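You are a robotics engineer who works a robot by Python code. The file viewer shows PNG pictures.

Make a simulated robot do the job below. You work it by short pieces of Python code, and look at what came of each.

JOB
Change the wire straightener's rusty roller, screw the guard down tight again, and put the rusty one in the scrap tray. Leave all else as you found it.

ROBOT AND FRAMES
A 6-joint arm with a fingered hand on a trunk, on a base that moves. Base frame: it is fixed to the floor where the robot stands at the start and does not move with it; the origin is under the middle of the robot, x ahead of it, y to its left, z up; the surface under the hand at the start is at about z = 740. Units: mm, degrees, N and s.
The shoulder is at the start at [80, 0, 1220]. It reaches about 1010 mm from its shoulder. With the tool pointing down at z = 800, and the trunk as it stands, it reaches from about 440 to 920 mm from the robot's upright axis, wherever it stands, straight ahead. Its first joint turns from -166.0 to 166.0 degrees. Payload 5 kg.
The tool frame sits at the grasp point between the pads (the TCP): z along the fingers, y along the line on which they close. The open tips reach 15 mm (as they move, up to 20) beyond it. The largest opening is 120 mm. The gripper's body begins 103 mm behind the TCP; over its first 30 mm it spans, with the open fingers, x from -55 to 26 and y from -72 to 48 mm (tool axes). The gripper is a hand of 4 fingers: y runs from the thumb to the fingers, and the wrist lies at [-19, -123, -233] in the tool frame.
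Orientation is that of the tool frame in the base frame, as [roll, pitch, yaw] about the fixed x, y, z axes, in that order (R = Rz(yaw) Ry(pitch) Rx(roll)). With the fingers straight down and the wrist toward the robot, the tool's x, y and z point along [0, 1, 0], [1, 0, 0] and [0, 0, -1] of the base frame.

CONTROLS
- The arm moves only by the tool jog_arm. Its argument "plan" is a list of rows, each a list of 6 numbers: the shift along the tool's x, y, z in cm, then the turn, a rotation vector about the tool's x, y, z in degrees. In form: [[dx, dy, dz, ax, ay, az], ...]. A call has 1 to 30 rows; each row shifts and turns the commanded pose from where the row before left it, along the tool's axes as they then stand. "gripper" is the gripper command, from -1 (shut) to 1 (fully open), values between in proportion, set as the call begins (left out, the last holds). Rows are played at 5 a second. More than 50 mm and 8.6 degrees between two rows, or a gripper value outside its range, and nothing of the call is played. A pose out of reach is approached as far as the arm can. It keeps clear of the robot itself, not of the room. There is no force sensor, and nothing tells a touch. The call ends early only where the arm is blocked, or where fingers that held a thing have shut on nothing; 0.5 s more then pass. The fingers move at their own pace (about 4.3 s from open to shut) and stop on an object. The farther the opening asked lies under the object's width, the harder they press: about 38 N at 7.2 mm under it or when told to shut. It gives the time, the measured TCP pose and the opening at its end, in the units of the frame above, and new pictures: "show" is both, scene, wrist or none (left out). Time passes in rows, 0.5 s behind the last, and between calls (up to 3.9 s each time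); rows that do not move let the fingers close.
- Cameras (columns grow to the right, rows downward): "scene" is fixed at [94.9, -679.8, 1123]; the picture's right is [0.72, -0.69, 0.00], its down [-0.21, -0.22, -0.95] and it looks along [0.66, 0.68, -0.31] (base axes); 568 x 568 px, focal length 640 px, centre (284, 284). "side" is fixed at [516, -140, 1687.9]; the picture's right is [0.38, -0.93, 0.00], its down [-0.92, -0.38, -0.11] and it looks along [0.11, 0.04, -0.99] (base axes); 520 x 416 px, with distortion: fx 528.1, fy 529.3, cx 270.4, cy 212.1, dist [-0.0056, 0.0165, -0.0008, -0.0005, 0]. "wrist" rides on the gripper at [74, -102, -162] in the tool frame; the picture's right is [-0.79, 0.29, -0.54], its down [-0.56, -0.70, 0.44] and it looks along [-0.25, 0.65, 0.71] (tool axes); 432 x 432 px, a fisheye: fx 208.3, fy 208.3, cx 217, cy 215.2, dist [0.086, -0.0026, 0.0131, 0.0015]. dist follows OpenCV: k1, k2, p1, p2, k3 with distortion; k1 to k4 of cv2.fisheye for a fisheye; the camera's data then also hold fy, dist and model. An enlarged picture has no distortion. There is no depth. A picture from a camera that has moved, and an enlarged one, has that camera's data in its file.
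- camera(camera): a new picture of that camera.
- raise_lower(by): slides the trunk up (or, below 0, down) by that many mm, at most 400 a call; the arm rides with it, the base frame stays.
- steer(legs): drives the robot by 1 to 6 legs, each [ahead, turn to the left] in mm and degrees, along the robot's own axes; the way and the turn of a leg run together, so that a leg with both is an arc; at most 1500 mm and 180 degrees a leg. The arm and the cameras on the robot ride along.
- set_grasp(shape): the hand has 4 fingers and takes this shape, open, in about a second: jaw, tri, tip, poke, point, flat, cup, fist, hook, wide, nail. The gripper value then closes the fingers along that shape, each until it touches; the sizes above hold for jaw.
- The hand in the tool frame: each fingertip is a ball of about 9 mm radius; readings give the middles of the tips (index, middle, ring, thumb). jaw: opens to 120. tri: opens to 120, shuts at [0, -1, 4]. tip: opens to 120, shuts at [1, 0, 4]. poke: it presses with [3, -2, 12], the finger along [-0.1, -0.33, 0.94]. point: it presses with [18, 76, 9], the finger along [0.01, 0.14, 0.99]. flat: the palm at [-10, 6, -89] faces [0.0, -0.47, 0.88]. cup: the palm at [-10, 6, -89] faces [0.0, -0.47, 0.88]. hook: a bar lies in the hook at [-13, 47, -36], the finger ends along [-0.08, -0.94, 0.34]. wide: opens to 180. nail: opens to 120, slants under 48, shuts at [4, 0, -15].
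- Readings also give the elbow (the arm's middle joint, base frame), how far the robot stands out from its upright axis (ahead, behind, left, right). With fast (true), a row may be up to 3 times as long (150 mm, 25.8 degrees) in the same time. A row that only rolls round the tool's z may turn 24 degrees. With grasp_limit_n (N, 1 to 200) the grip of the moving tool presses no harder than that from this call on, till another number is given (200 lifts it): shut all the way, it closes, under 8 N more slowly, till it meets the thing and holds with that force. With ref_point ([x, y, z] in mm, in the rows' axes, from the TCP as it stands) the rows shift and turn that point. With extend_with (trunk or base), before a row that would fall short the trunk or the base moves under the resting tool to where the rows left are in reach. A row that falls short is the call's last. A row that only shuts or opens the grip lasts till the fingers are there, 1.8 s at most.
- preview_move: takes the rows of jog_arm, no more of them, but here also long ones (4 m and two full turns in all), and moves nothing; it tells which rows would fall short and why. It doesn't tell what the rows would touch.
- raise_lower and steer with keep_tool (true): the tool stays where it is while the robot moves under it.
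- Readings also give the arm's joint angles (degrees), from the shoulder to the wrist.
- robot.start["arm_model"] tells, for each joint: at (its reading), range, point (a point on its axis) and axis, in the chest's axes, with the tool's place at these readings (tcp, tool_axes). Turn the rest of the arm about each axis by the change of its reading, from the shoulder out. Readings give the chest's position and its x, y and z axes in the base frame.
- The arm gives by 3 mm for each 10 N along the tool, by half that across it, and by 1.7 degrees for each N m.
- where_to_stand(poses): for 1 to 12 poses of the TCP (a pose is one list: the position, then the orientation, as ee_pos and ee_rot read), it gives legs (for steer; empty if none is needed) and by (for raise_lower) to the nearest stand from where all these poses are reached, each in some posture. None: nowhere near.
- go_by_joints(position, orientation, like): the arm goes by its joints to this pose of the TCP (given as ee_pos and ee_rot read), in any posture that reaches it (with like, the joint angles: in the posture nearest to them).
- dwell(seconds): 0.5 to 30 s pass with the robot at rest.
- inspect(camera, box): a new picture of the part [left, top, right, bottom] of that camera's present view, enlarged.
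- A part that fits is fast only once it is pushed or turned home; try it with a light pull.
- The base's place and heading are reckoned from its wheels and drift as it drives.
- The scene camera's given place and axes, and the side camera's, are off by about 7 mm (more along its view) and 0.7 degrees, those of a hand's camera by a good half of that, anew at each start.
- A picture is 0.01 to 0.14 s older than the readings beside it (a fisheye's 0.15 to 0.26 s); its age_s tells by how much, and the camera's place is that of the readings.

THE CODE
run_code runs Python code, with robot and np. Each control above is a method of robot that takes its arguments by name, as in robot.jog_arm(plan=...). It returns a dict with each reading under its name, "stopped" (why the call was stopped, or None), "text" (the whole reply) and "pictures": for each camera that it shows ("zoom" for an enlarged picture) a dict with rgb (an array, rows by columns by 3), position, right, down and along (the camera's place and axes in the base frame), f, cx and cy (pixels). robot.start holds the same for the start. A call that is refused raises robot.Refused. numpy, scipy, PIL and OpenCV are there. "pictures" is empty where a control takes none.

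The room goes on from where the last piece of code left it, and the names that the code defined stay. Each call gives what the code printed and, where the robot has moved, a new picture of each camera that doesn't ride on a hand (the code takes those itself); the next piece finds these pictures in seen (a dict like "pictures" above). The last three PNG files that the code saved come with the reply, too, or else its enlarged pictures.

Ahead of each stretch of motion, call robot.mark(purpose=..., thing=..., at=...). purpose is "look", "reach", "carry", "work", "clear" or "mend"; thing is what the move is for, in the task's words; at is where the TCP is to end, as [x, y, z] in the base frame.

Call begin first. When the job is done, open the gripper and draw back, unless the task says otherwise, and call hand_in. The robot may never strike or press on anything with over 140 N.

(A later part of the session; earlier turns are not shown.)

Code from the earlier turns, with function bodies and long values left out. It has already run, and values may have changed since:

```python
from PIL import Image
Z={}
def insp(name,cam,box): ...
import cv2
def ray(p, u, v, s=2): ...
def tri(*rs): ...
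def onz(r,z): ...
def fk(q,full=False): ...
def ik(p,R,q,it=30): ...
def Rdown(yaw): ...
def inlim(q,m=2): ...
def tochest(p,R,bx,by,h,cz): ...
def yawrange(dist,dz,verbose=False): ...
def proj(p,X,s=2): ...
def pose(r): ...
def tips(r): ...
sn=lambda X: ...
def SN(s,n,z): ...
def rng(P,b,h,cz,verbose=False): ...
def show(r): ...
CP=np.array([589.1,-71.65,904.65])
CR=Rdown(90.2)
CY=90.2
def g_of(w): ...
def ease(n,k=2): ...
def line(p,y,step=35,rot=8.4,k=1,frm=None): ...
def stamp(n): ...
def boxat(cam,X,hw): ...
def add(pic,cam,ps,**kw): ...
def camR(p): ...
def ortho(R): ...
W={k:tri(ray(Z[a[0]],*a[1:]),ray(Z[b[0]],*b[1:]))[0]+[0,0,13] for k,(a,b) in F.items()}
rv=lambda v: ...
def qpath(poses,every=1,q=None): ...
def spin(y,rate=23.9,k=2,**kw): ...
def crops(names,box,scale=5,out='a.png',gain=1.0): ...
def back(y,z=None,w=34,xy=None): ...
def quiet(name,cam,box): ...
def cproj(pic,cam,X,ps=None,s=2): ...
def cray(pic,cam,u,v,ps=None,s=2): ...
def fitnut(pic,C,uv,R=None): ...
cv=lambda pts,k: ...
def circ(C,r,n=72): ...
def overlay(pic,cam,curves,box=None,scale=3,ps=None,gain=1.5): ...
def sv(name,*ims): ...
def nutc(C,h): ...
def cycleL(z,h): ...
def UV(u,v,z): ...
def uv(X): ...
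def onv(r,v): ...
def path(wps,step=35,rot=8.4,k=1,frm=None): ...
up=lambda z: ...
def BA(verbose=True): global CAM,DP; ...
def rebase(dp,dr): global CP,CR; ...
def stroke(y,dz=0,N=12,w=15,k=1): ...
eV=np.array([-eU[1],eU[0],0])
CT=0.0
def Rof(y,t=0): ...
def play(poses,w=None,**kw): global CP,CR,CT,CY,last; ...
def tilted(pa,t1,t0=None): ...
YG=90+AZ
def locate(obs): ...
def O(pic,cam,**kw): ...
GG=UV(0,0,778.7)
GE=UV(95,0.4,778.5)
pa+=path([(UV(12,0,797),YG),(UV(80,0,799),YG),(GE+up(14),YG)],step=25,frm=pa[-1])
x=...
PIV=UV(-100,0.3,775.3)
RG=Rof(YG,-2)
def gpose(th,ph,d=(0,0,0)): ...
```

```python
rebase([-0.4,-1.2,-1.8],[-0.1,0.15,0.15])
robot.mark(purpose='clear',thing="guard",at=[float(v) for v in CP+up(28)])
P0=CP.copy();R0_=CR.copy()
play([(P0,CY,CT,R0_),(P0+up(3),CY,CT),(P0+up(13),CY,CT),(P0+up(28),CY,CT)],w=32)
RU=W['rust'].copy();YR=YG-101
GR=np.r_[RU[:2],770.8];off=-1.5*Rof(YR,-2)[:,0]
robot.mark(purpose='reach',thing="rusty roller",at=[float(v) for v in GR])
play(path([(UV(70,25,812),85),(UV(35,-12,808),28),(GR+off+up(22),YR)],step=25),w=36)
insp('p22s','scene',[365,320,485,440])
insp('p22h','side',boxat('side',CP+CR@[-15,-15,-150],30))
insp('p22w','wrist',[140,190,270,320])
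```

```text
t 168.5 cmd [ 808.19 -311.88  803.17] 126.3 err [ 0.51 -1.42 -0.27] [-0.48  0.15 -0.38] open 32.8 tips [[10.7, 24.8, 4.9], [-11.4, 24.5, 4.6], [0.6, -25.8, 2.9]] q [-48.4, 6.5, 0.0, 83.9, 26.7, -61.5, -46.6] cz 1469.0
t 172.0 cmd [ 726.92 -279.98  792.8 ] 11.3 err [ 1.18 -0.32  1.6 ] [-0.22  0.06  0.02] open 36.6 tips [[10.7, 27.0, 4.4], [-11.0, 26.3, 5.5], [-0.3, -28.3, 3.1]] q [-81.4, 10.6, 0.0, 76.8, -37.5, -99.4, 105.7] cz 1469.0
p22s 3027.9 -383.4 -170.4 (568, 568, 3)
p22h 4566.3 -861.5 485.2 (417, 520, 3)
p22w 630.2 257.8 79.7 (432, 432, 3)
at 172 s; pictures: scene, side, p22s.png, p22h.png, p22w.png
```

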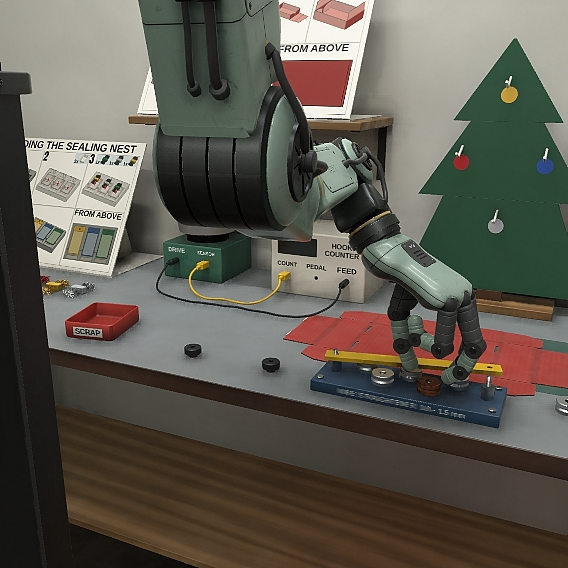

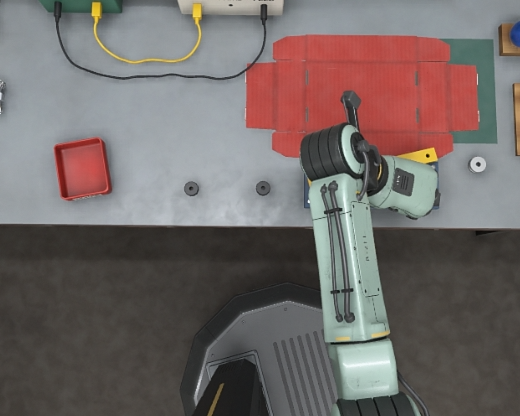

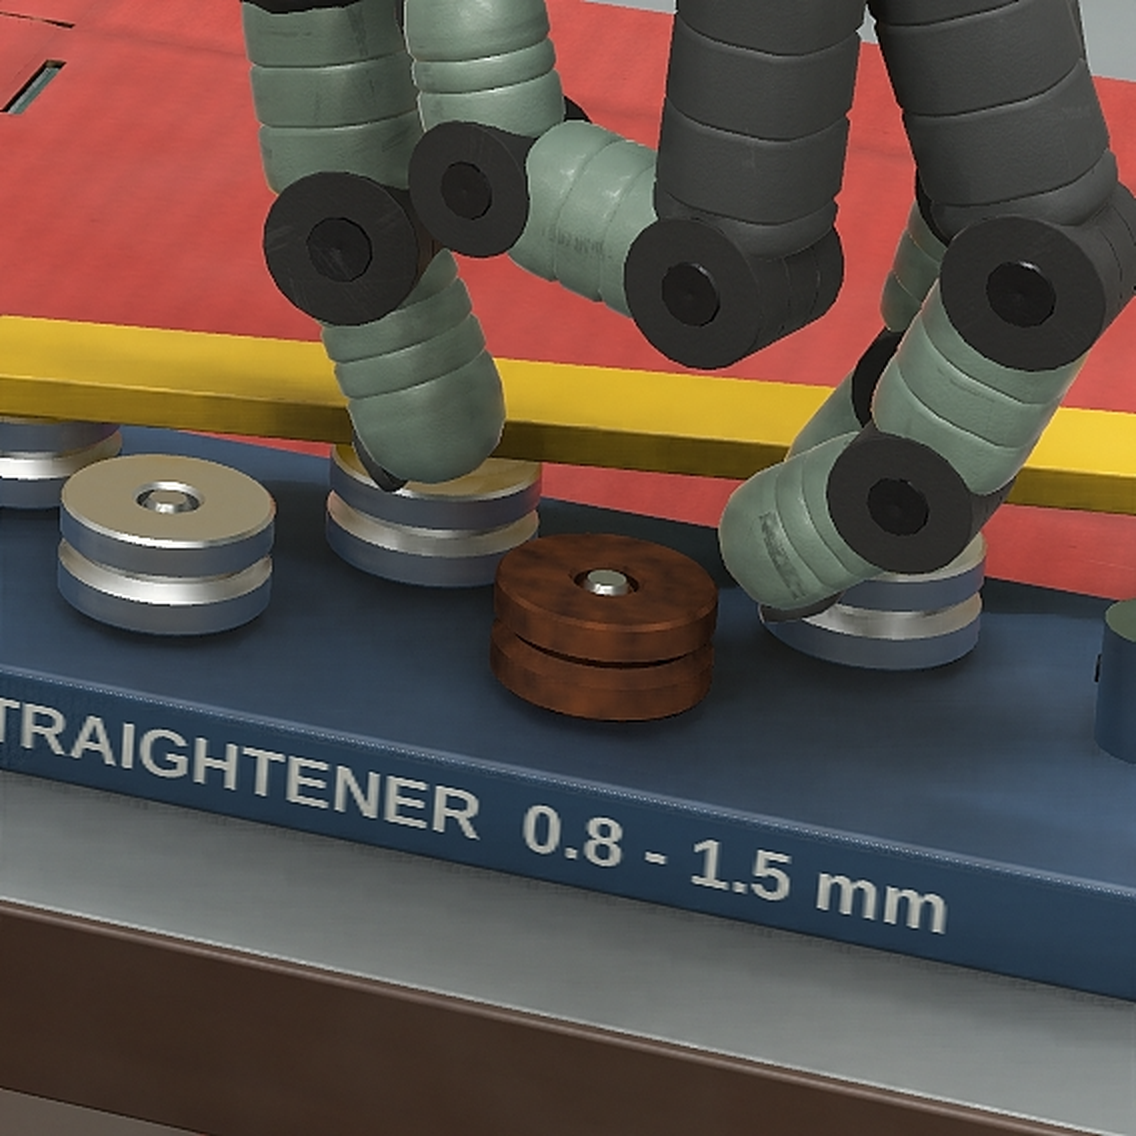

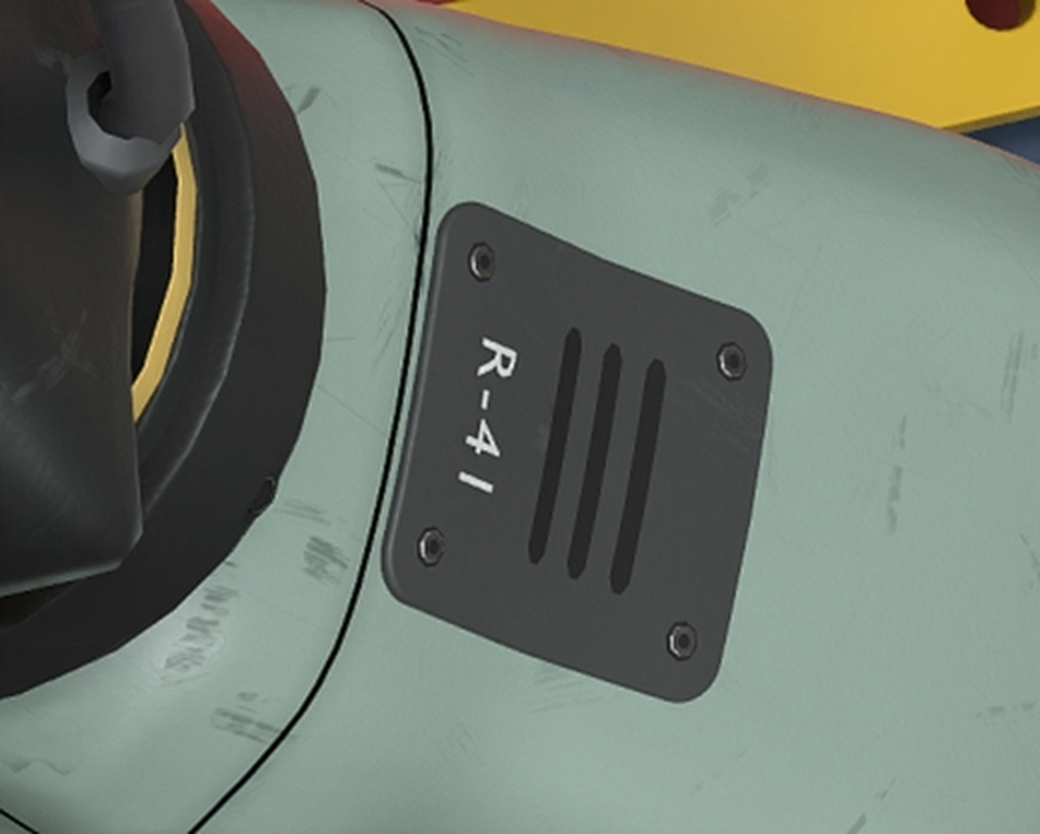

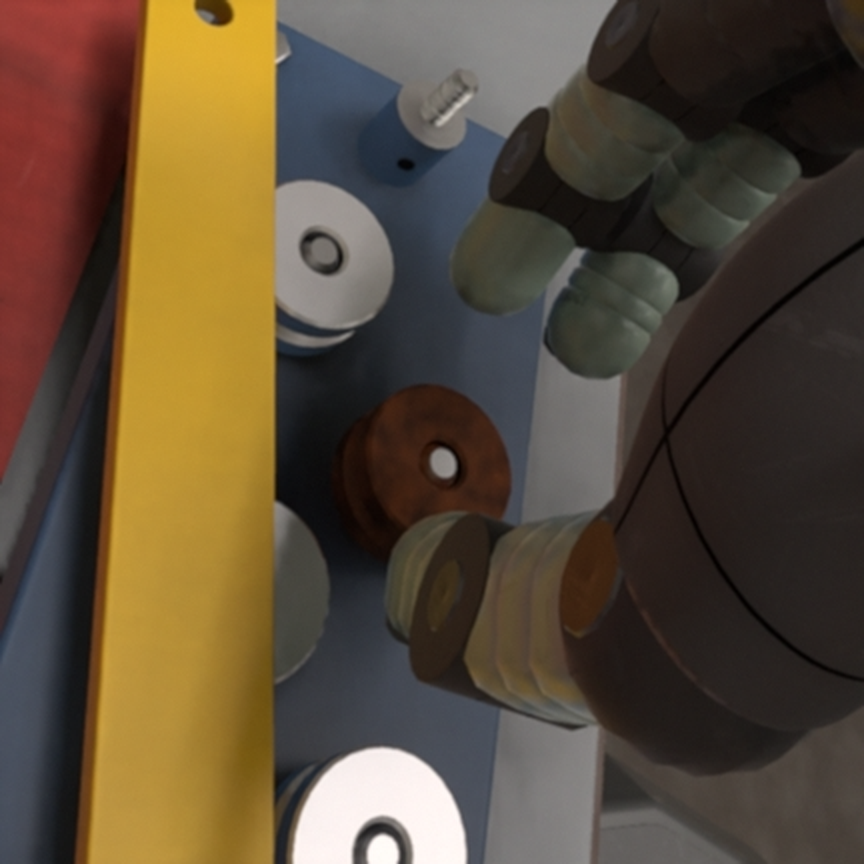

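```python
x,ps=locate(O('p22h','side',HA=(733,360),HB=(683,640),HC=(483,261),HD=(432,546))+O('p22w','wrist',rust=(444,463),rBR=(322,247),roll=(384,852)))
rebase(x[:3]*[1,1,0.6],0.4*x[3:])
play([(GR+off+up(16),YR),(GR+off+up(8),YR),(GR+off*0.7+up(2),YR),(GR+off*0.2,YR)])
play([(CP.copy(),YR)],w=17,grasp_limit_n=14)
quiet('p23w','wrist',[150,200,260,310]);quiet('p23s','scene',[385,335,475,425])
X=onz(cray('side0','side',82,169,s=1),765) if 'side0' in Z else None
insp('tray','side',[40,130,130,202])
crops(['p23w'],(0,0,432,432),2,'a.png',1.3);crops(['p23s'],(0,0,568,568),2,'b.png')
```

```text
HA 0.09   HB 0.05   HC 0.08   HD 0.1   rust 0.31   rBR 0.57   roll 0.49
offset [ 0.84 -1.11  0.63 -0.23 -0.07 -0.18] reading [ 1.18 -0.32  1.6  -0.22  0.06  0.02]
t 173.2 cmd [ 728.1  -279.75  770.8 ] 11.3 err [-0.1   1.55  1.3 ] [-0.2  -0.04  0.12] open 36.6 tips [[10.7, 27.0, 4.4], [-11.0, 26.3, 5.5], [-1.1, -27.8, 3.2]] q [-81.7, 11.6, 0.0, 71.8, -37.1, -96.2, 108.5] cz 1469.5
t 174.7 cmd [ 728.1  -279.75  770.8 ] 11.3 err [0.1  1.75 1.2 ] [-0.2  -0.04  0.12] open 21.5 tips [[13.0, 18.1, 4.0], [-11.8, 18.9, 4.1], [0.3, -19.8, 2.6]] q [-81.7, 11.6, 0.0, 71.8, -37.1, -96.2, 108.5] cz 1469.5
tray 3051.2 1330.8 474.1 (417, 520, 3)
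at 175 s; pictures: scene, side, tray.png, a.png, b.png
```

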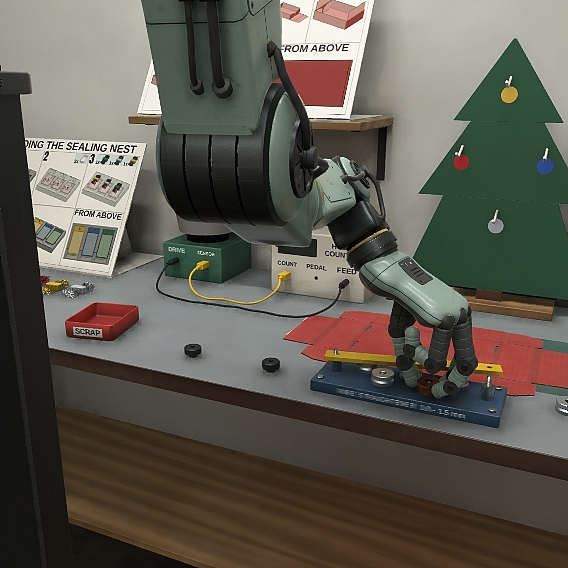

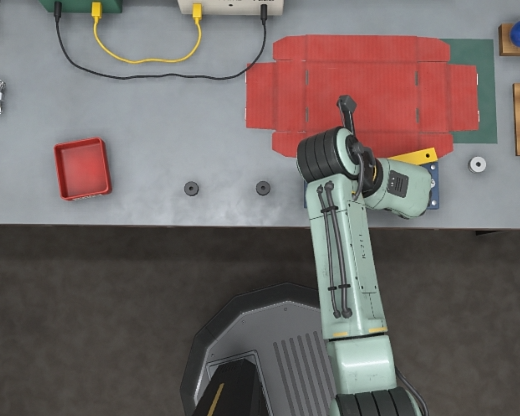

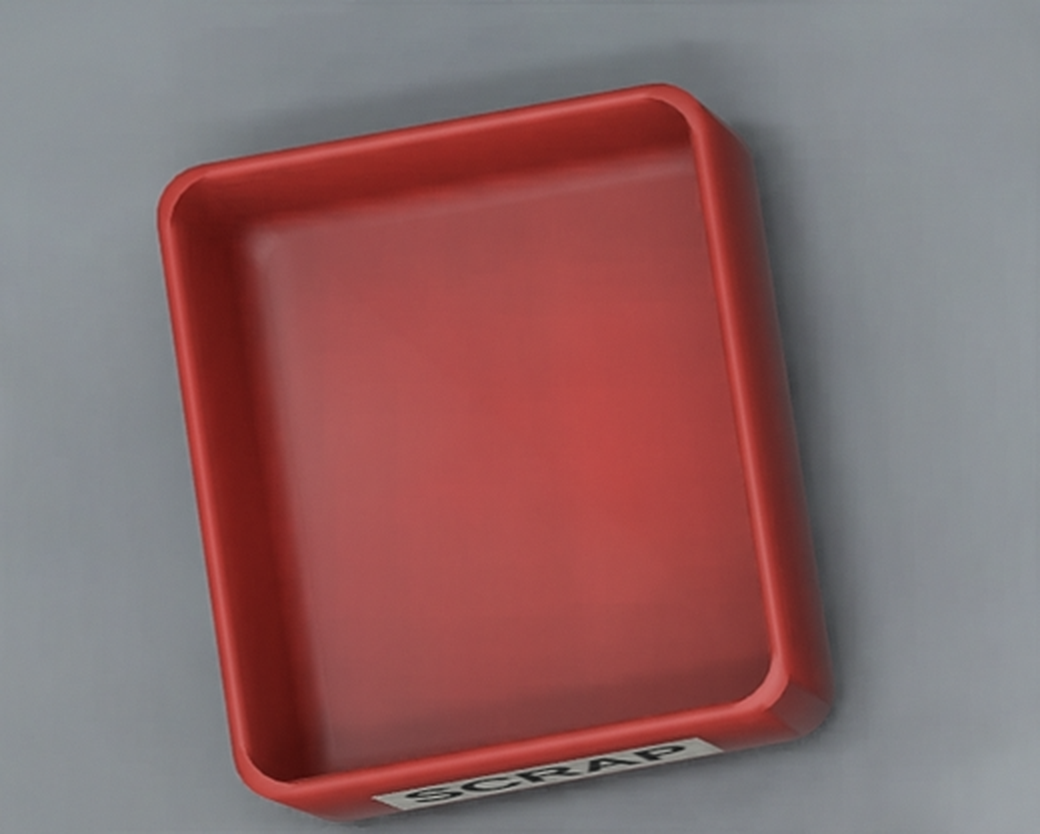

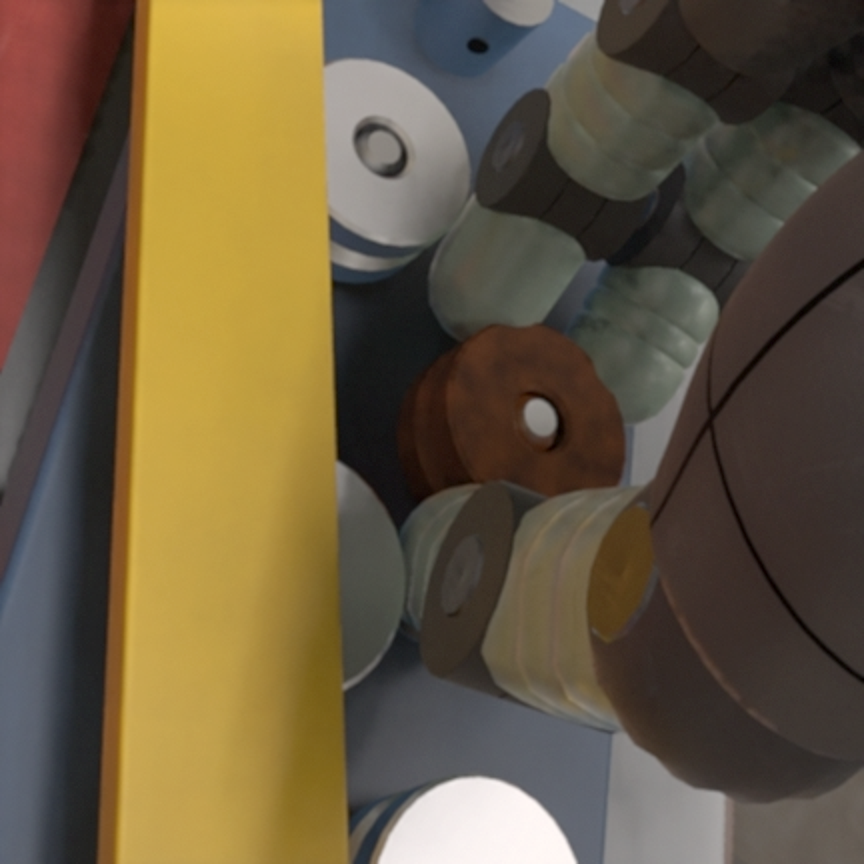

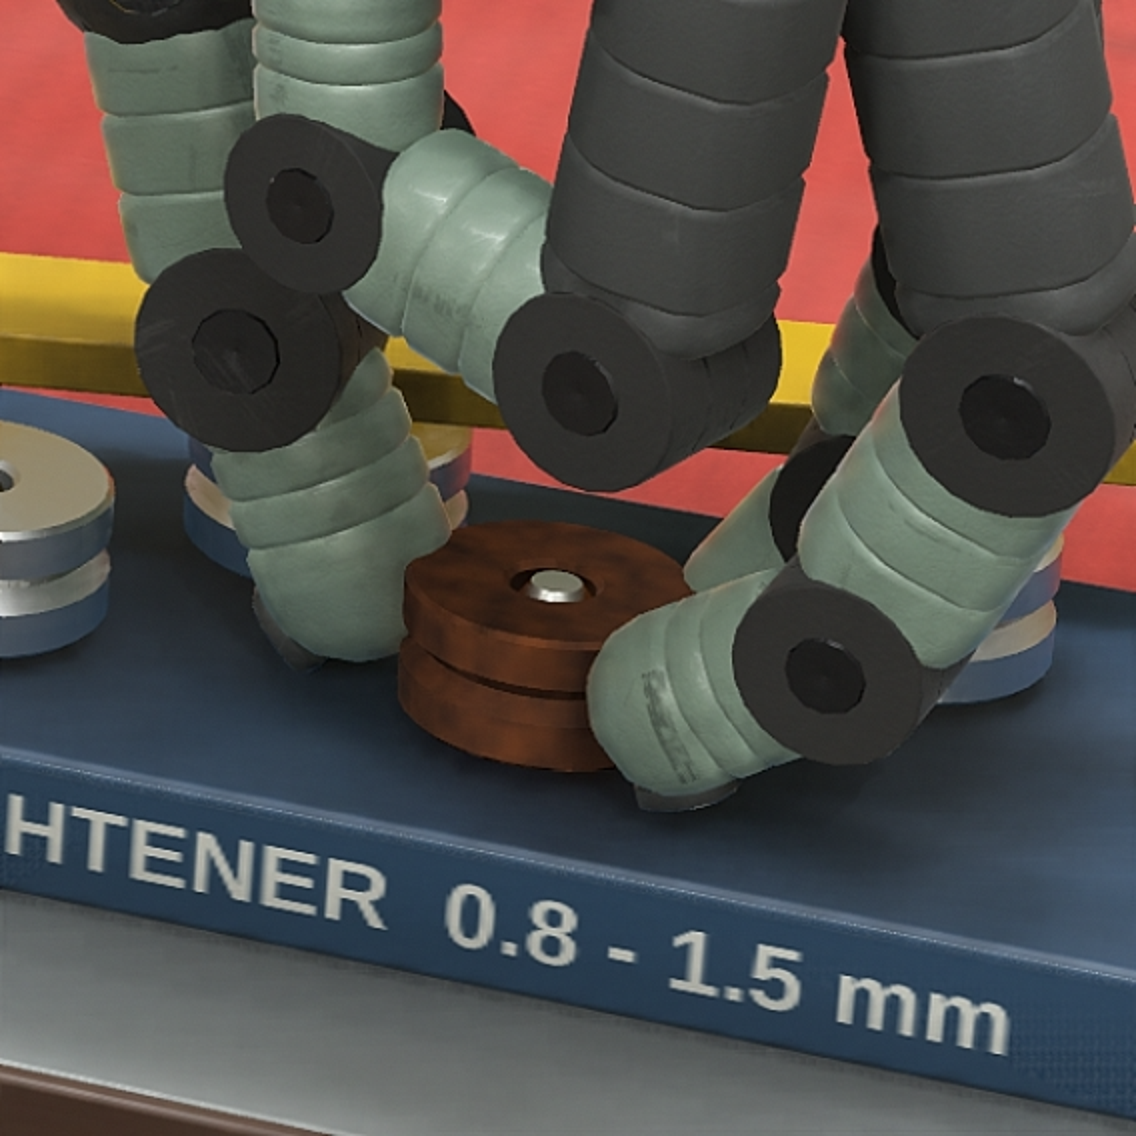

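```python
PK=UV(169,-26,753.6)
robot.mark(purpose='carry',thing="rusty roller",at=[float(v) for v in PK])
P0=CP.copy()
pa=[(P0+up(z),YR) for z in (2,6,11,18)]
pa+=path([(UV(45,-20,806),YR),(UV(110,-28,810),YR),(UV(160,-27,800),YR),(PK+up(22),YR)],step=25,frm=pa[-1])
pa+=[(PK+up(z),YR) for z in (12,5,1.5,0)]
for p in pa: print(uv(p[0]),end=' ')
qpath(pa,5)
play(pa)
insp('p24s','scene',[468,350,568,450])
insp('pin','scene',[395,350,465,420])
w=robot.camera(camera='wrist')['pictures']['wrist']
Image.fromarray(w['rgb']).resize((864,864),Image.LANCZOS).save('w0.png')
```

```text
[ 30.07 -15.19 772.8 ] [ 30.07 -15.19 776.8 ] [ 30.07 -15.19 781.8 ] [ 30.07 -15.19 788.8 ] [ 36.31 -17.4  798.77] [ 56.67 -22.69 807.59] [ 80.35 -25.8  809.31] [104.22 -27.64 809.97] [128.1  -28.36 808.78] [151.5  -27.58 803.92] [166.68 -26.4  787.33] [169.  -26.  775.6] [169.  -26.  765.6] [169.  -26.  758.6] [169.  -26.  755.1] [169.  -26.  753.6] [ 728.1  -279.75  772.8 ] 11 [-80.45  10.78   0.    73.8  -35.31 -95.77 106.97] True
[ 731.24 -307.21  807.59] 11 [-77.1    8.55   0.    82.64 -36.3  -99.17 100.34] True
[ 769.51 -410.42  787.33] 11 [-62.8    9.65   0.    77.78 -37.03 -87.61  91.1 ] True
[ 770.76 -412.41  753.6 ] 11 [-62.52  10.91   0.    70.32 -37.36 -82.5   94.63] True
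t 178.2 cmd [ 770.76 -412.41  753.6 ] 11.3 err [0.04 1.21 1.9 ] [-0.27 -0.16  0.02] open 20.8 tips [[13.0, 18.1, 4.0], [-12.1, 18.8, 5.1], [0.3, -19.8, 2.6]] q [-63.8, 11.2, 0.0, 69.4, -39.7, -83.0, 96.4] cz 1469.6
p24s 3633.5 -1045.1 -374.9 (568, 568, 3)
pin 5190.8 -900.7 -535.5 (568, 568, 3)
at 178 s; pictures: scene, side, p24s.png, pin.png, w0.png
```

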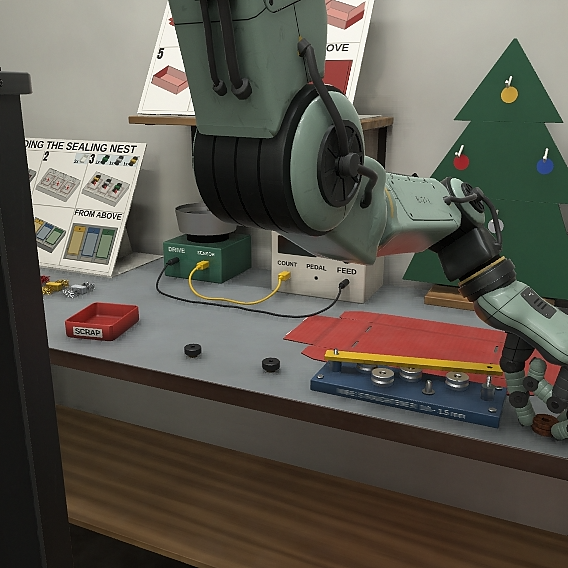

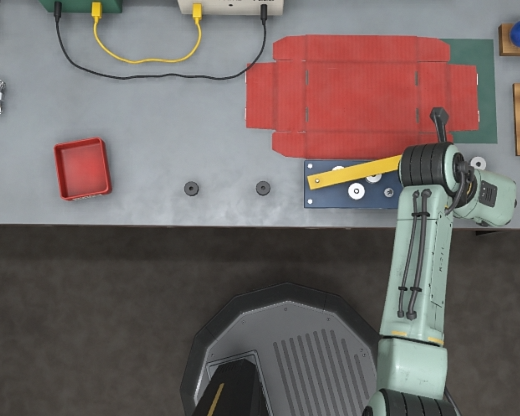

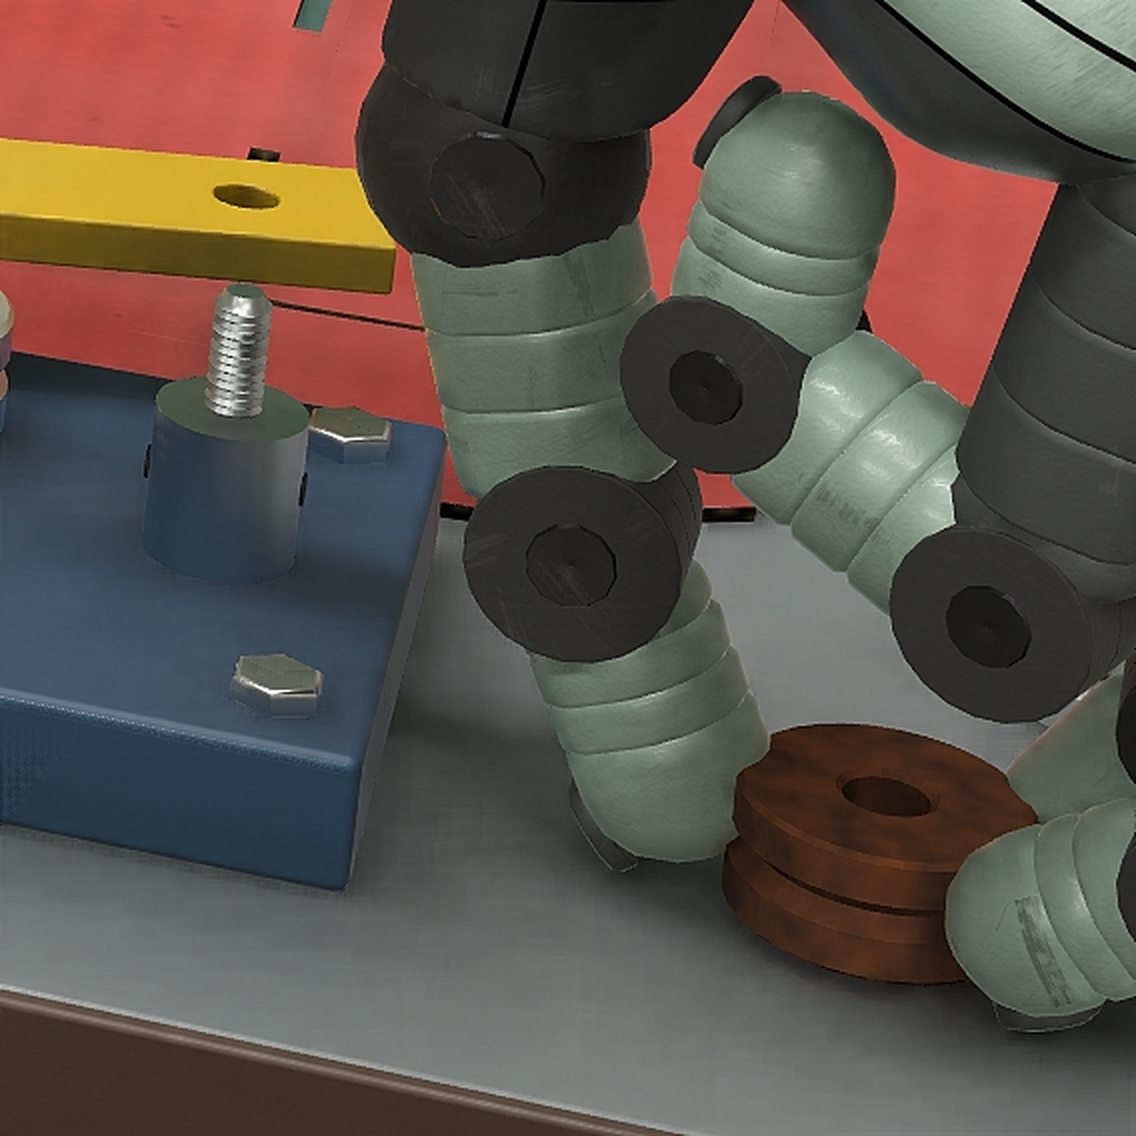

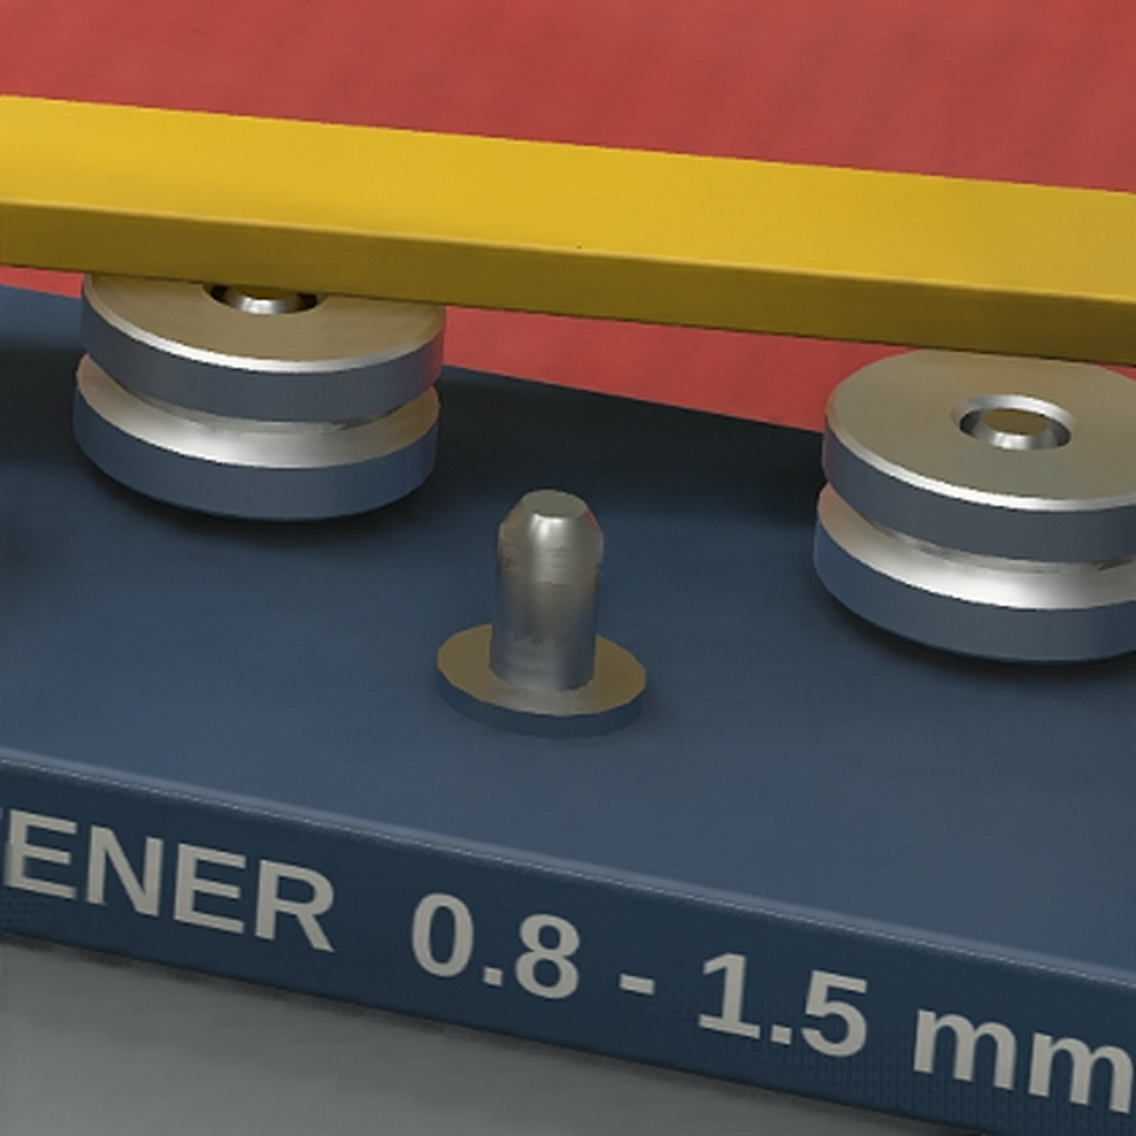

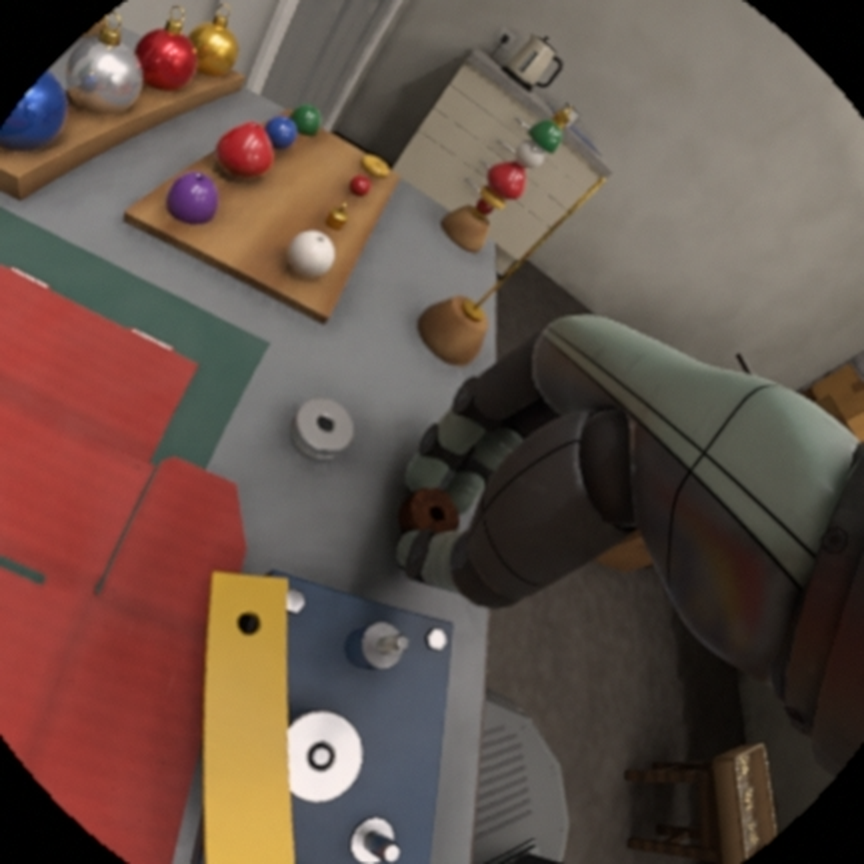

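```python
def fray(w,u,v,ps,s=2):
    K=np.array([[w['f'],0,w['cx']],[0,w['fy'],w['cy']],[0,0,1]])
    x,y=cv2.fisheye.undistortPoints(np.array([[[u/s,v/s]]],float),K,np.array(w['dist'],float))[0,0]
    o,Rc=CAM['wrist'];d=ps[1]@Rc@np.array([x,y,1]);return ps[0]+ps[1]@o,d/np.linalg.norm(d)
ps=pose(last)
B=onz(fray(w,450,332,ps),739.4);print('spindle base',uv(B))
for px in ((473,310),(603,180)):
    X,e=tri(fray(w,*px,ps),(B,np.array([0,0,1.])));print(uv(X),e)
print('board corner',uv(onz(fray(w,325,320,ps),739.4)),'white bead',uv(onz(fray(w,311,256,ps),765)),'new',uv(onz(fray(w,325,424,ps),753.4)))
print('spindle2',uv(onz(fray(w,464,230,ps),739.4)))
NW,e=tri(cray('scN','scene',1145,588),cray('sdR','side',802,189));print(NW,uv(NW),e)
print('pin',uv(onv(cray('pin','scene',553,503),-14.9)),uv(RU))
Z['wsp']=w
```

```text
spindle base [328.5  -27.59 739.4 ]
[328.31 -28.09 766.84] [np.float64(0.5315852327014857), np.float64(0.531585232701574)]
[328.22 -28.32 891.18] [np.float64(0.7790948198803481), np.float64(0.7790948198804154)]
board corner [270.57  59.72 739.4 ] white bead [285.31  85.45 765.  ] new [190.42  39.81 753.4 ]
spindle2 [512.6  -26.74 739.4 ]
[ 839.75 -409.91  753.82] [192.84  38.79 753.82] [np.float64(0.3495679876148453), np.float64(0.3495679876149935)]
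pin [ 29.98 -14.9  771.46] [ 30.12 -14.89 771.3 ]
at 178 s; pictures: none, as the robot has not moved
```

```python
rebase([0,1.2,0.8],[-0.1,-0.05,0])
robot.mark(purpose='clear',thing="rusty roller",at=[float(v) for v in CP+up(24)])
P0=CP.copy()
play([(P0,CY,CT,CR.copy())],w=38)
GN=np.r_[NW[:2],755.0]
robot.mark(purpose='reach',thing="new roller",at=[float(v) for v in GN])
pa=[(P0+up(4),YR),(P0+up(15),YR)]
pa+=path([(P0+0.15*(GN-P0)+up(27),YR),(P0+0.85*(GN-P0)+up(27),YR),(GN+up(16),YR)],step=22,frm=pa[-1])
pa+=[(GN+up(z),YR) for z in (9,3,0)]
play(pa)
insp('p25w','wrist',[150,200,260,310])
insp('p25s','scene',[478,350,568,440])
```

```text
t 179.9 cmd [ 770.76 -411.21  754.4 ] 11.3 err [0.34 0.21 1.1 ] [-0.08 -0.09 -0.08] open 43.1 tips [[11.3, 27.3, 4.5], [-10.7, 27.8, 5.4], [-0.3, -32.3, 2.8]] q [-63.8, 11.2, 0.0, 69.5, -39.5, -83.0, 96.3] cz 1469.5
t 182.3 cmd [ 839.75 -409.91  755.  ] 11.3 err [0.35 0.31 0.2 ] [0.2  0.04 0.02] open 38.3 tips [[11.3, 27.3, 4.5], [-10.7, 27.8, 5.4], [-0.2, -29.3, 3.4]] q [-62.4, 23.1, 0.0, 51.9, -39.9, -77.9, 98.7] cz 1469.6
p25w 759.3 264.6 56.9 (432, 432, 3)
p25s 4037.3 -1224.4 -416.5 (568, 568, 3)
at 182 s; pictures: scene, side, p25w.png, p25s.png
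```

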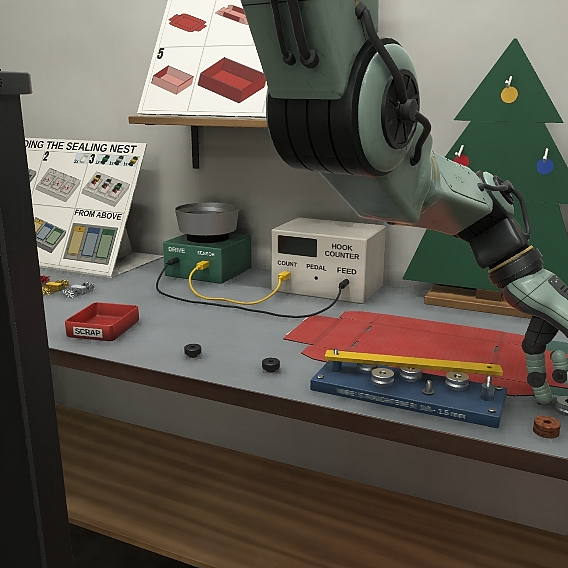

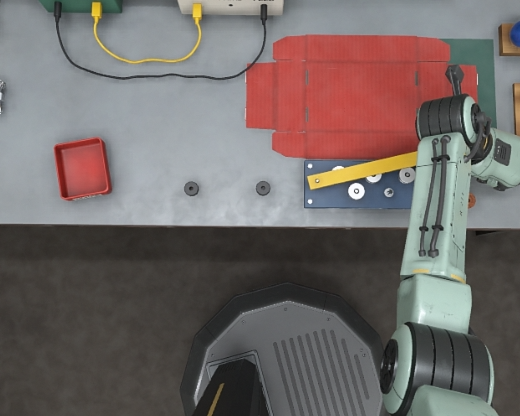

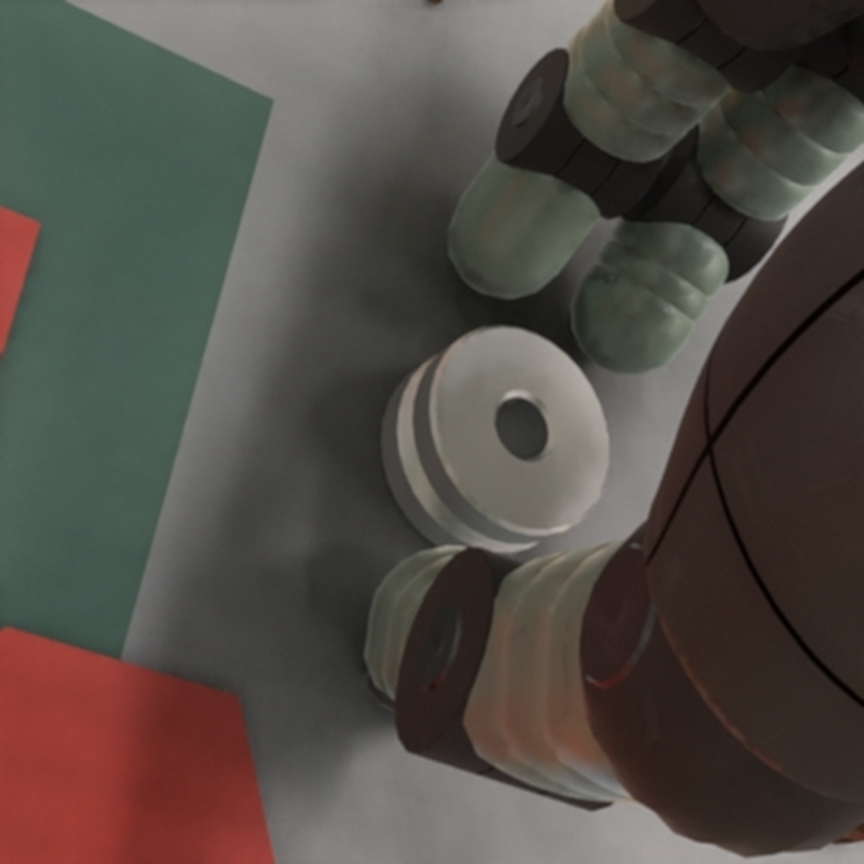

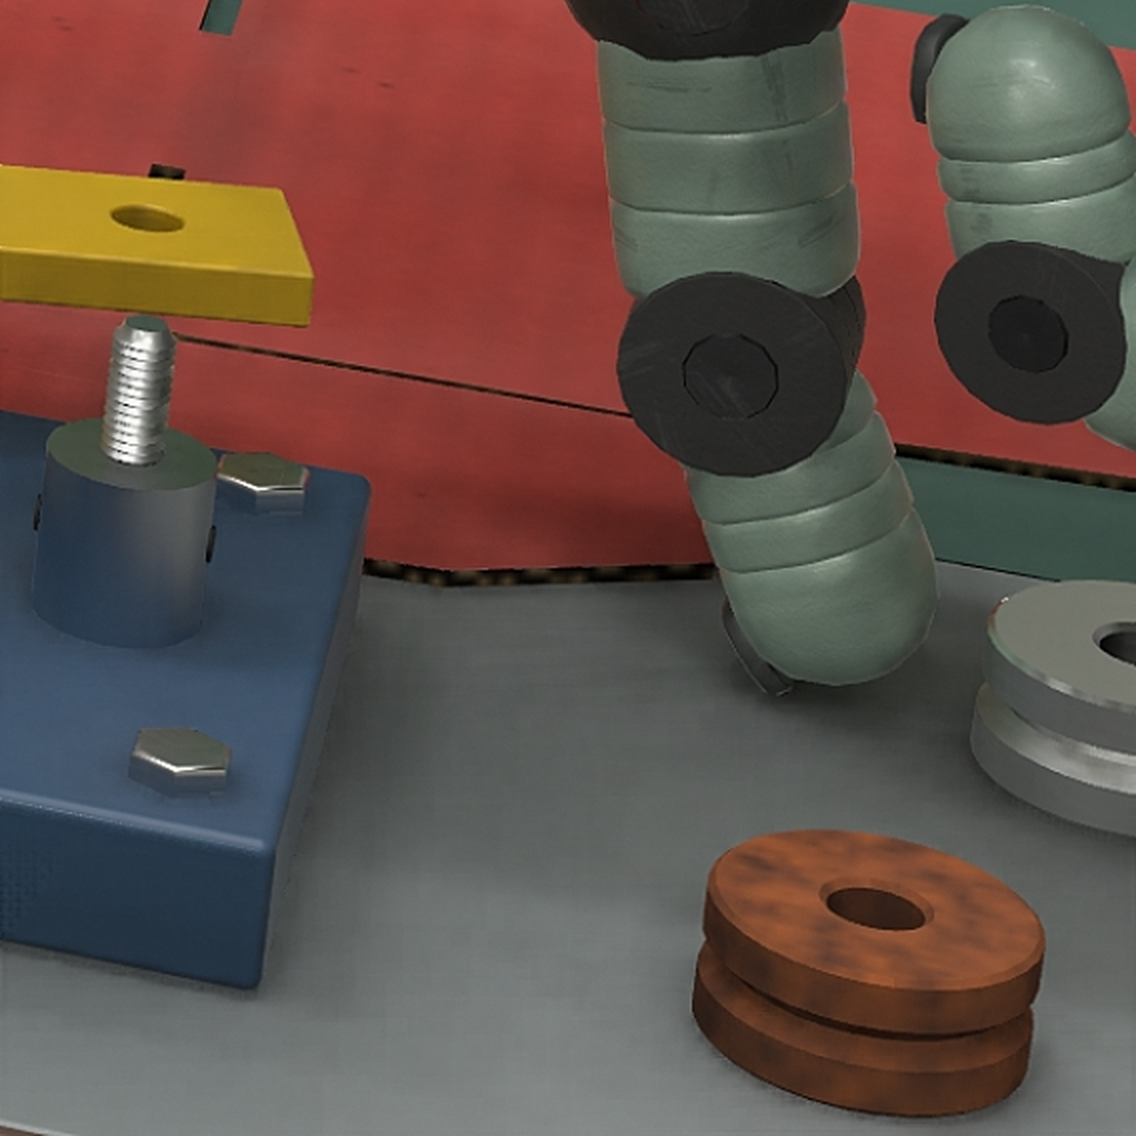

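```python
ps=(CP+up(0.3),CR)
X=onz(cray('p25w','wrist',523,425,ps),NW[2]);d=X-ps[0];print(d,CR.T@d)
GN2=CP+np.r_[d[:2],-0.3]
play([(GN2,YR)],w=30) if np.linalg.norm(d[:2])>0.8 else None
play([(CP.copy(),YR)],w=17,grasp_limit_n=14)
quiet('p26w','wrist',[150,200,260,310])
HV=np.r_[RU[:2],790.0]
robot.mark(purpose='carry',thing="new roller",at=[float(RU[0]),float(RU[1]),772.0])
P0=CP.copy()
pa=[(P0+up(z),YR) for z in (3,11)]
pa+=path([(UV(185,30,795),YR),(UV(140,0,812),YR),(UV(80,-16,812),YR),(UV(38,-15.5,803),YR),(HV+up(4),YR)],step=25,frm=pa[-1])+[(HV,YR)]
play(pa)
insp('p27s','scene',[385,320,475,410])
insp('p27w','wrist',[150,200,260,310])
insp('p27h','side',boxat('side',CP+CR@[-15,-15,-150],30))
```

```text
[ 1.    0.64 -1.48] [ 1.1  -0.49  1.46]
t 183.0 cmd [ 840.75 -409.27  754.7 ] 11.3 err [-0.15  1.07  0.9 ] [0.27 0.16 0.02] open 30.3 tips [[11.4, 20.7, 3.7], [-11.3, 20.9, 2.9], [0.9, -20.8, 1.7]] q [-62.3, 23.3, 0.0, 51.5, -39.8, -77.6, 98.8] cz 1469.5
t 183.9 cmd [ 840.75 -409.27  754.7 ] 11.3 err [-0.05  0.87  1.1 ] [0.2  0.04 0.02] open 24.9 tips [[10.9, 18.9, 4.3], [-11.0, 19.8, 4.5], [0.9, -20.8, 1.7]] q [-62.4, 23.4, 0.0, 51.5, -39.9, -77.6, 98.9] cz 1469.5
t 187.0 cmd [ 728.39 -279.69  790.  ] 11.3 err [-1.89  1.69  0.2 ] [0.16 0.24 0.02] open 24.4 tips [[10.9, 18.9, 4.3], [-11.0, 19.8, 4.5], [0.8, -20.2, 3.3]] q [-81.7, 10.9, 0.0, 75.9, -37.1, -99.0, 106.3] cz 1469.4
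p27s 4037.3 -637.4 -227.2 (568, 568, 3)
p27w 759.3 264.6 56.9 (432, 432, 3)
p27h 4566.3 -861.5 493.8 (417, 520, 3)
at 187 s; pictures: scene, side, p27s.png, p27w.png, p27h.png
```

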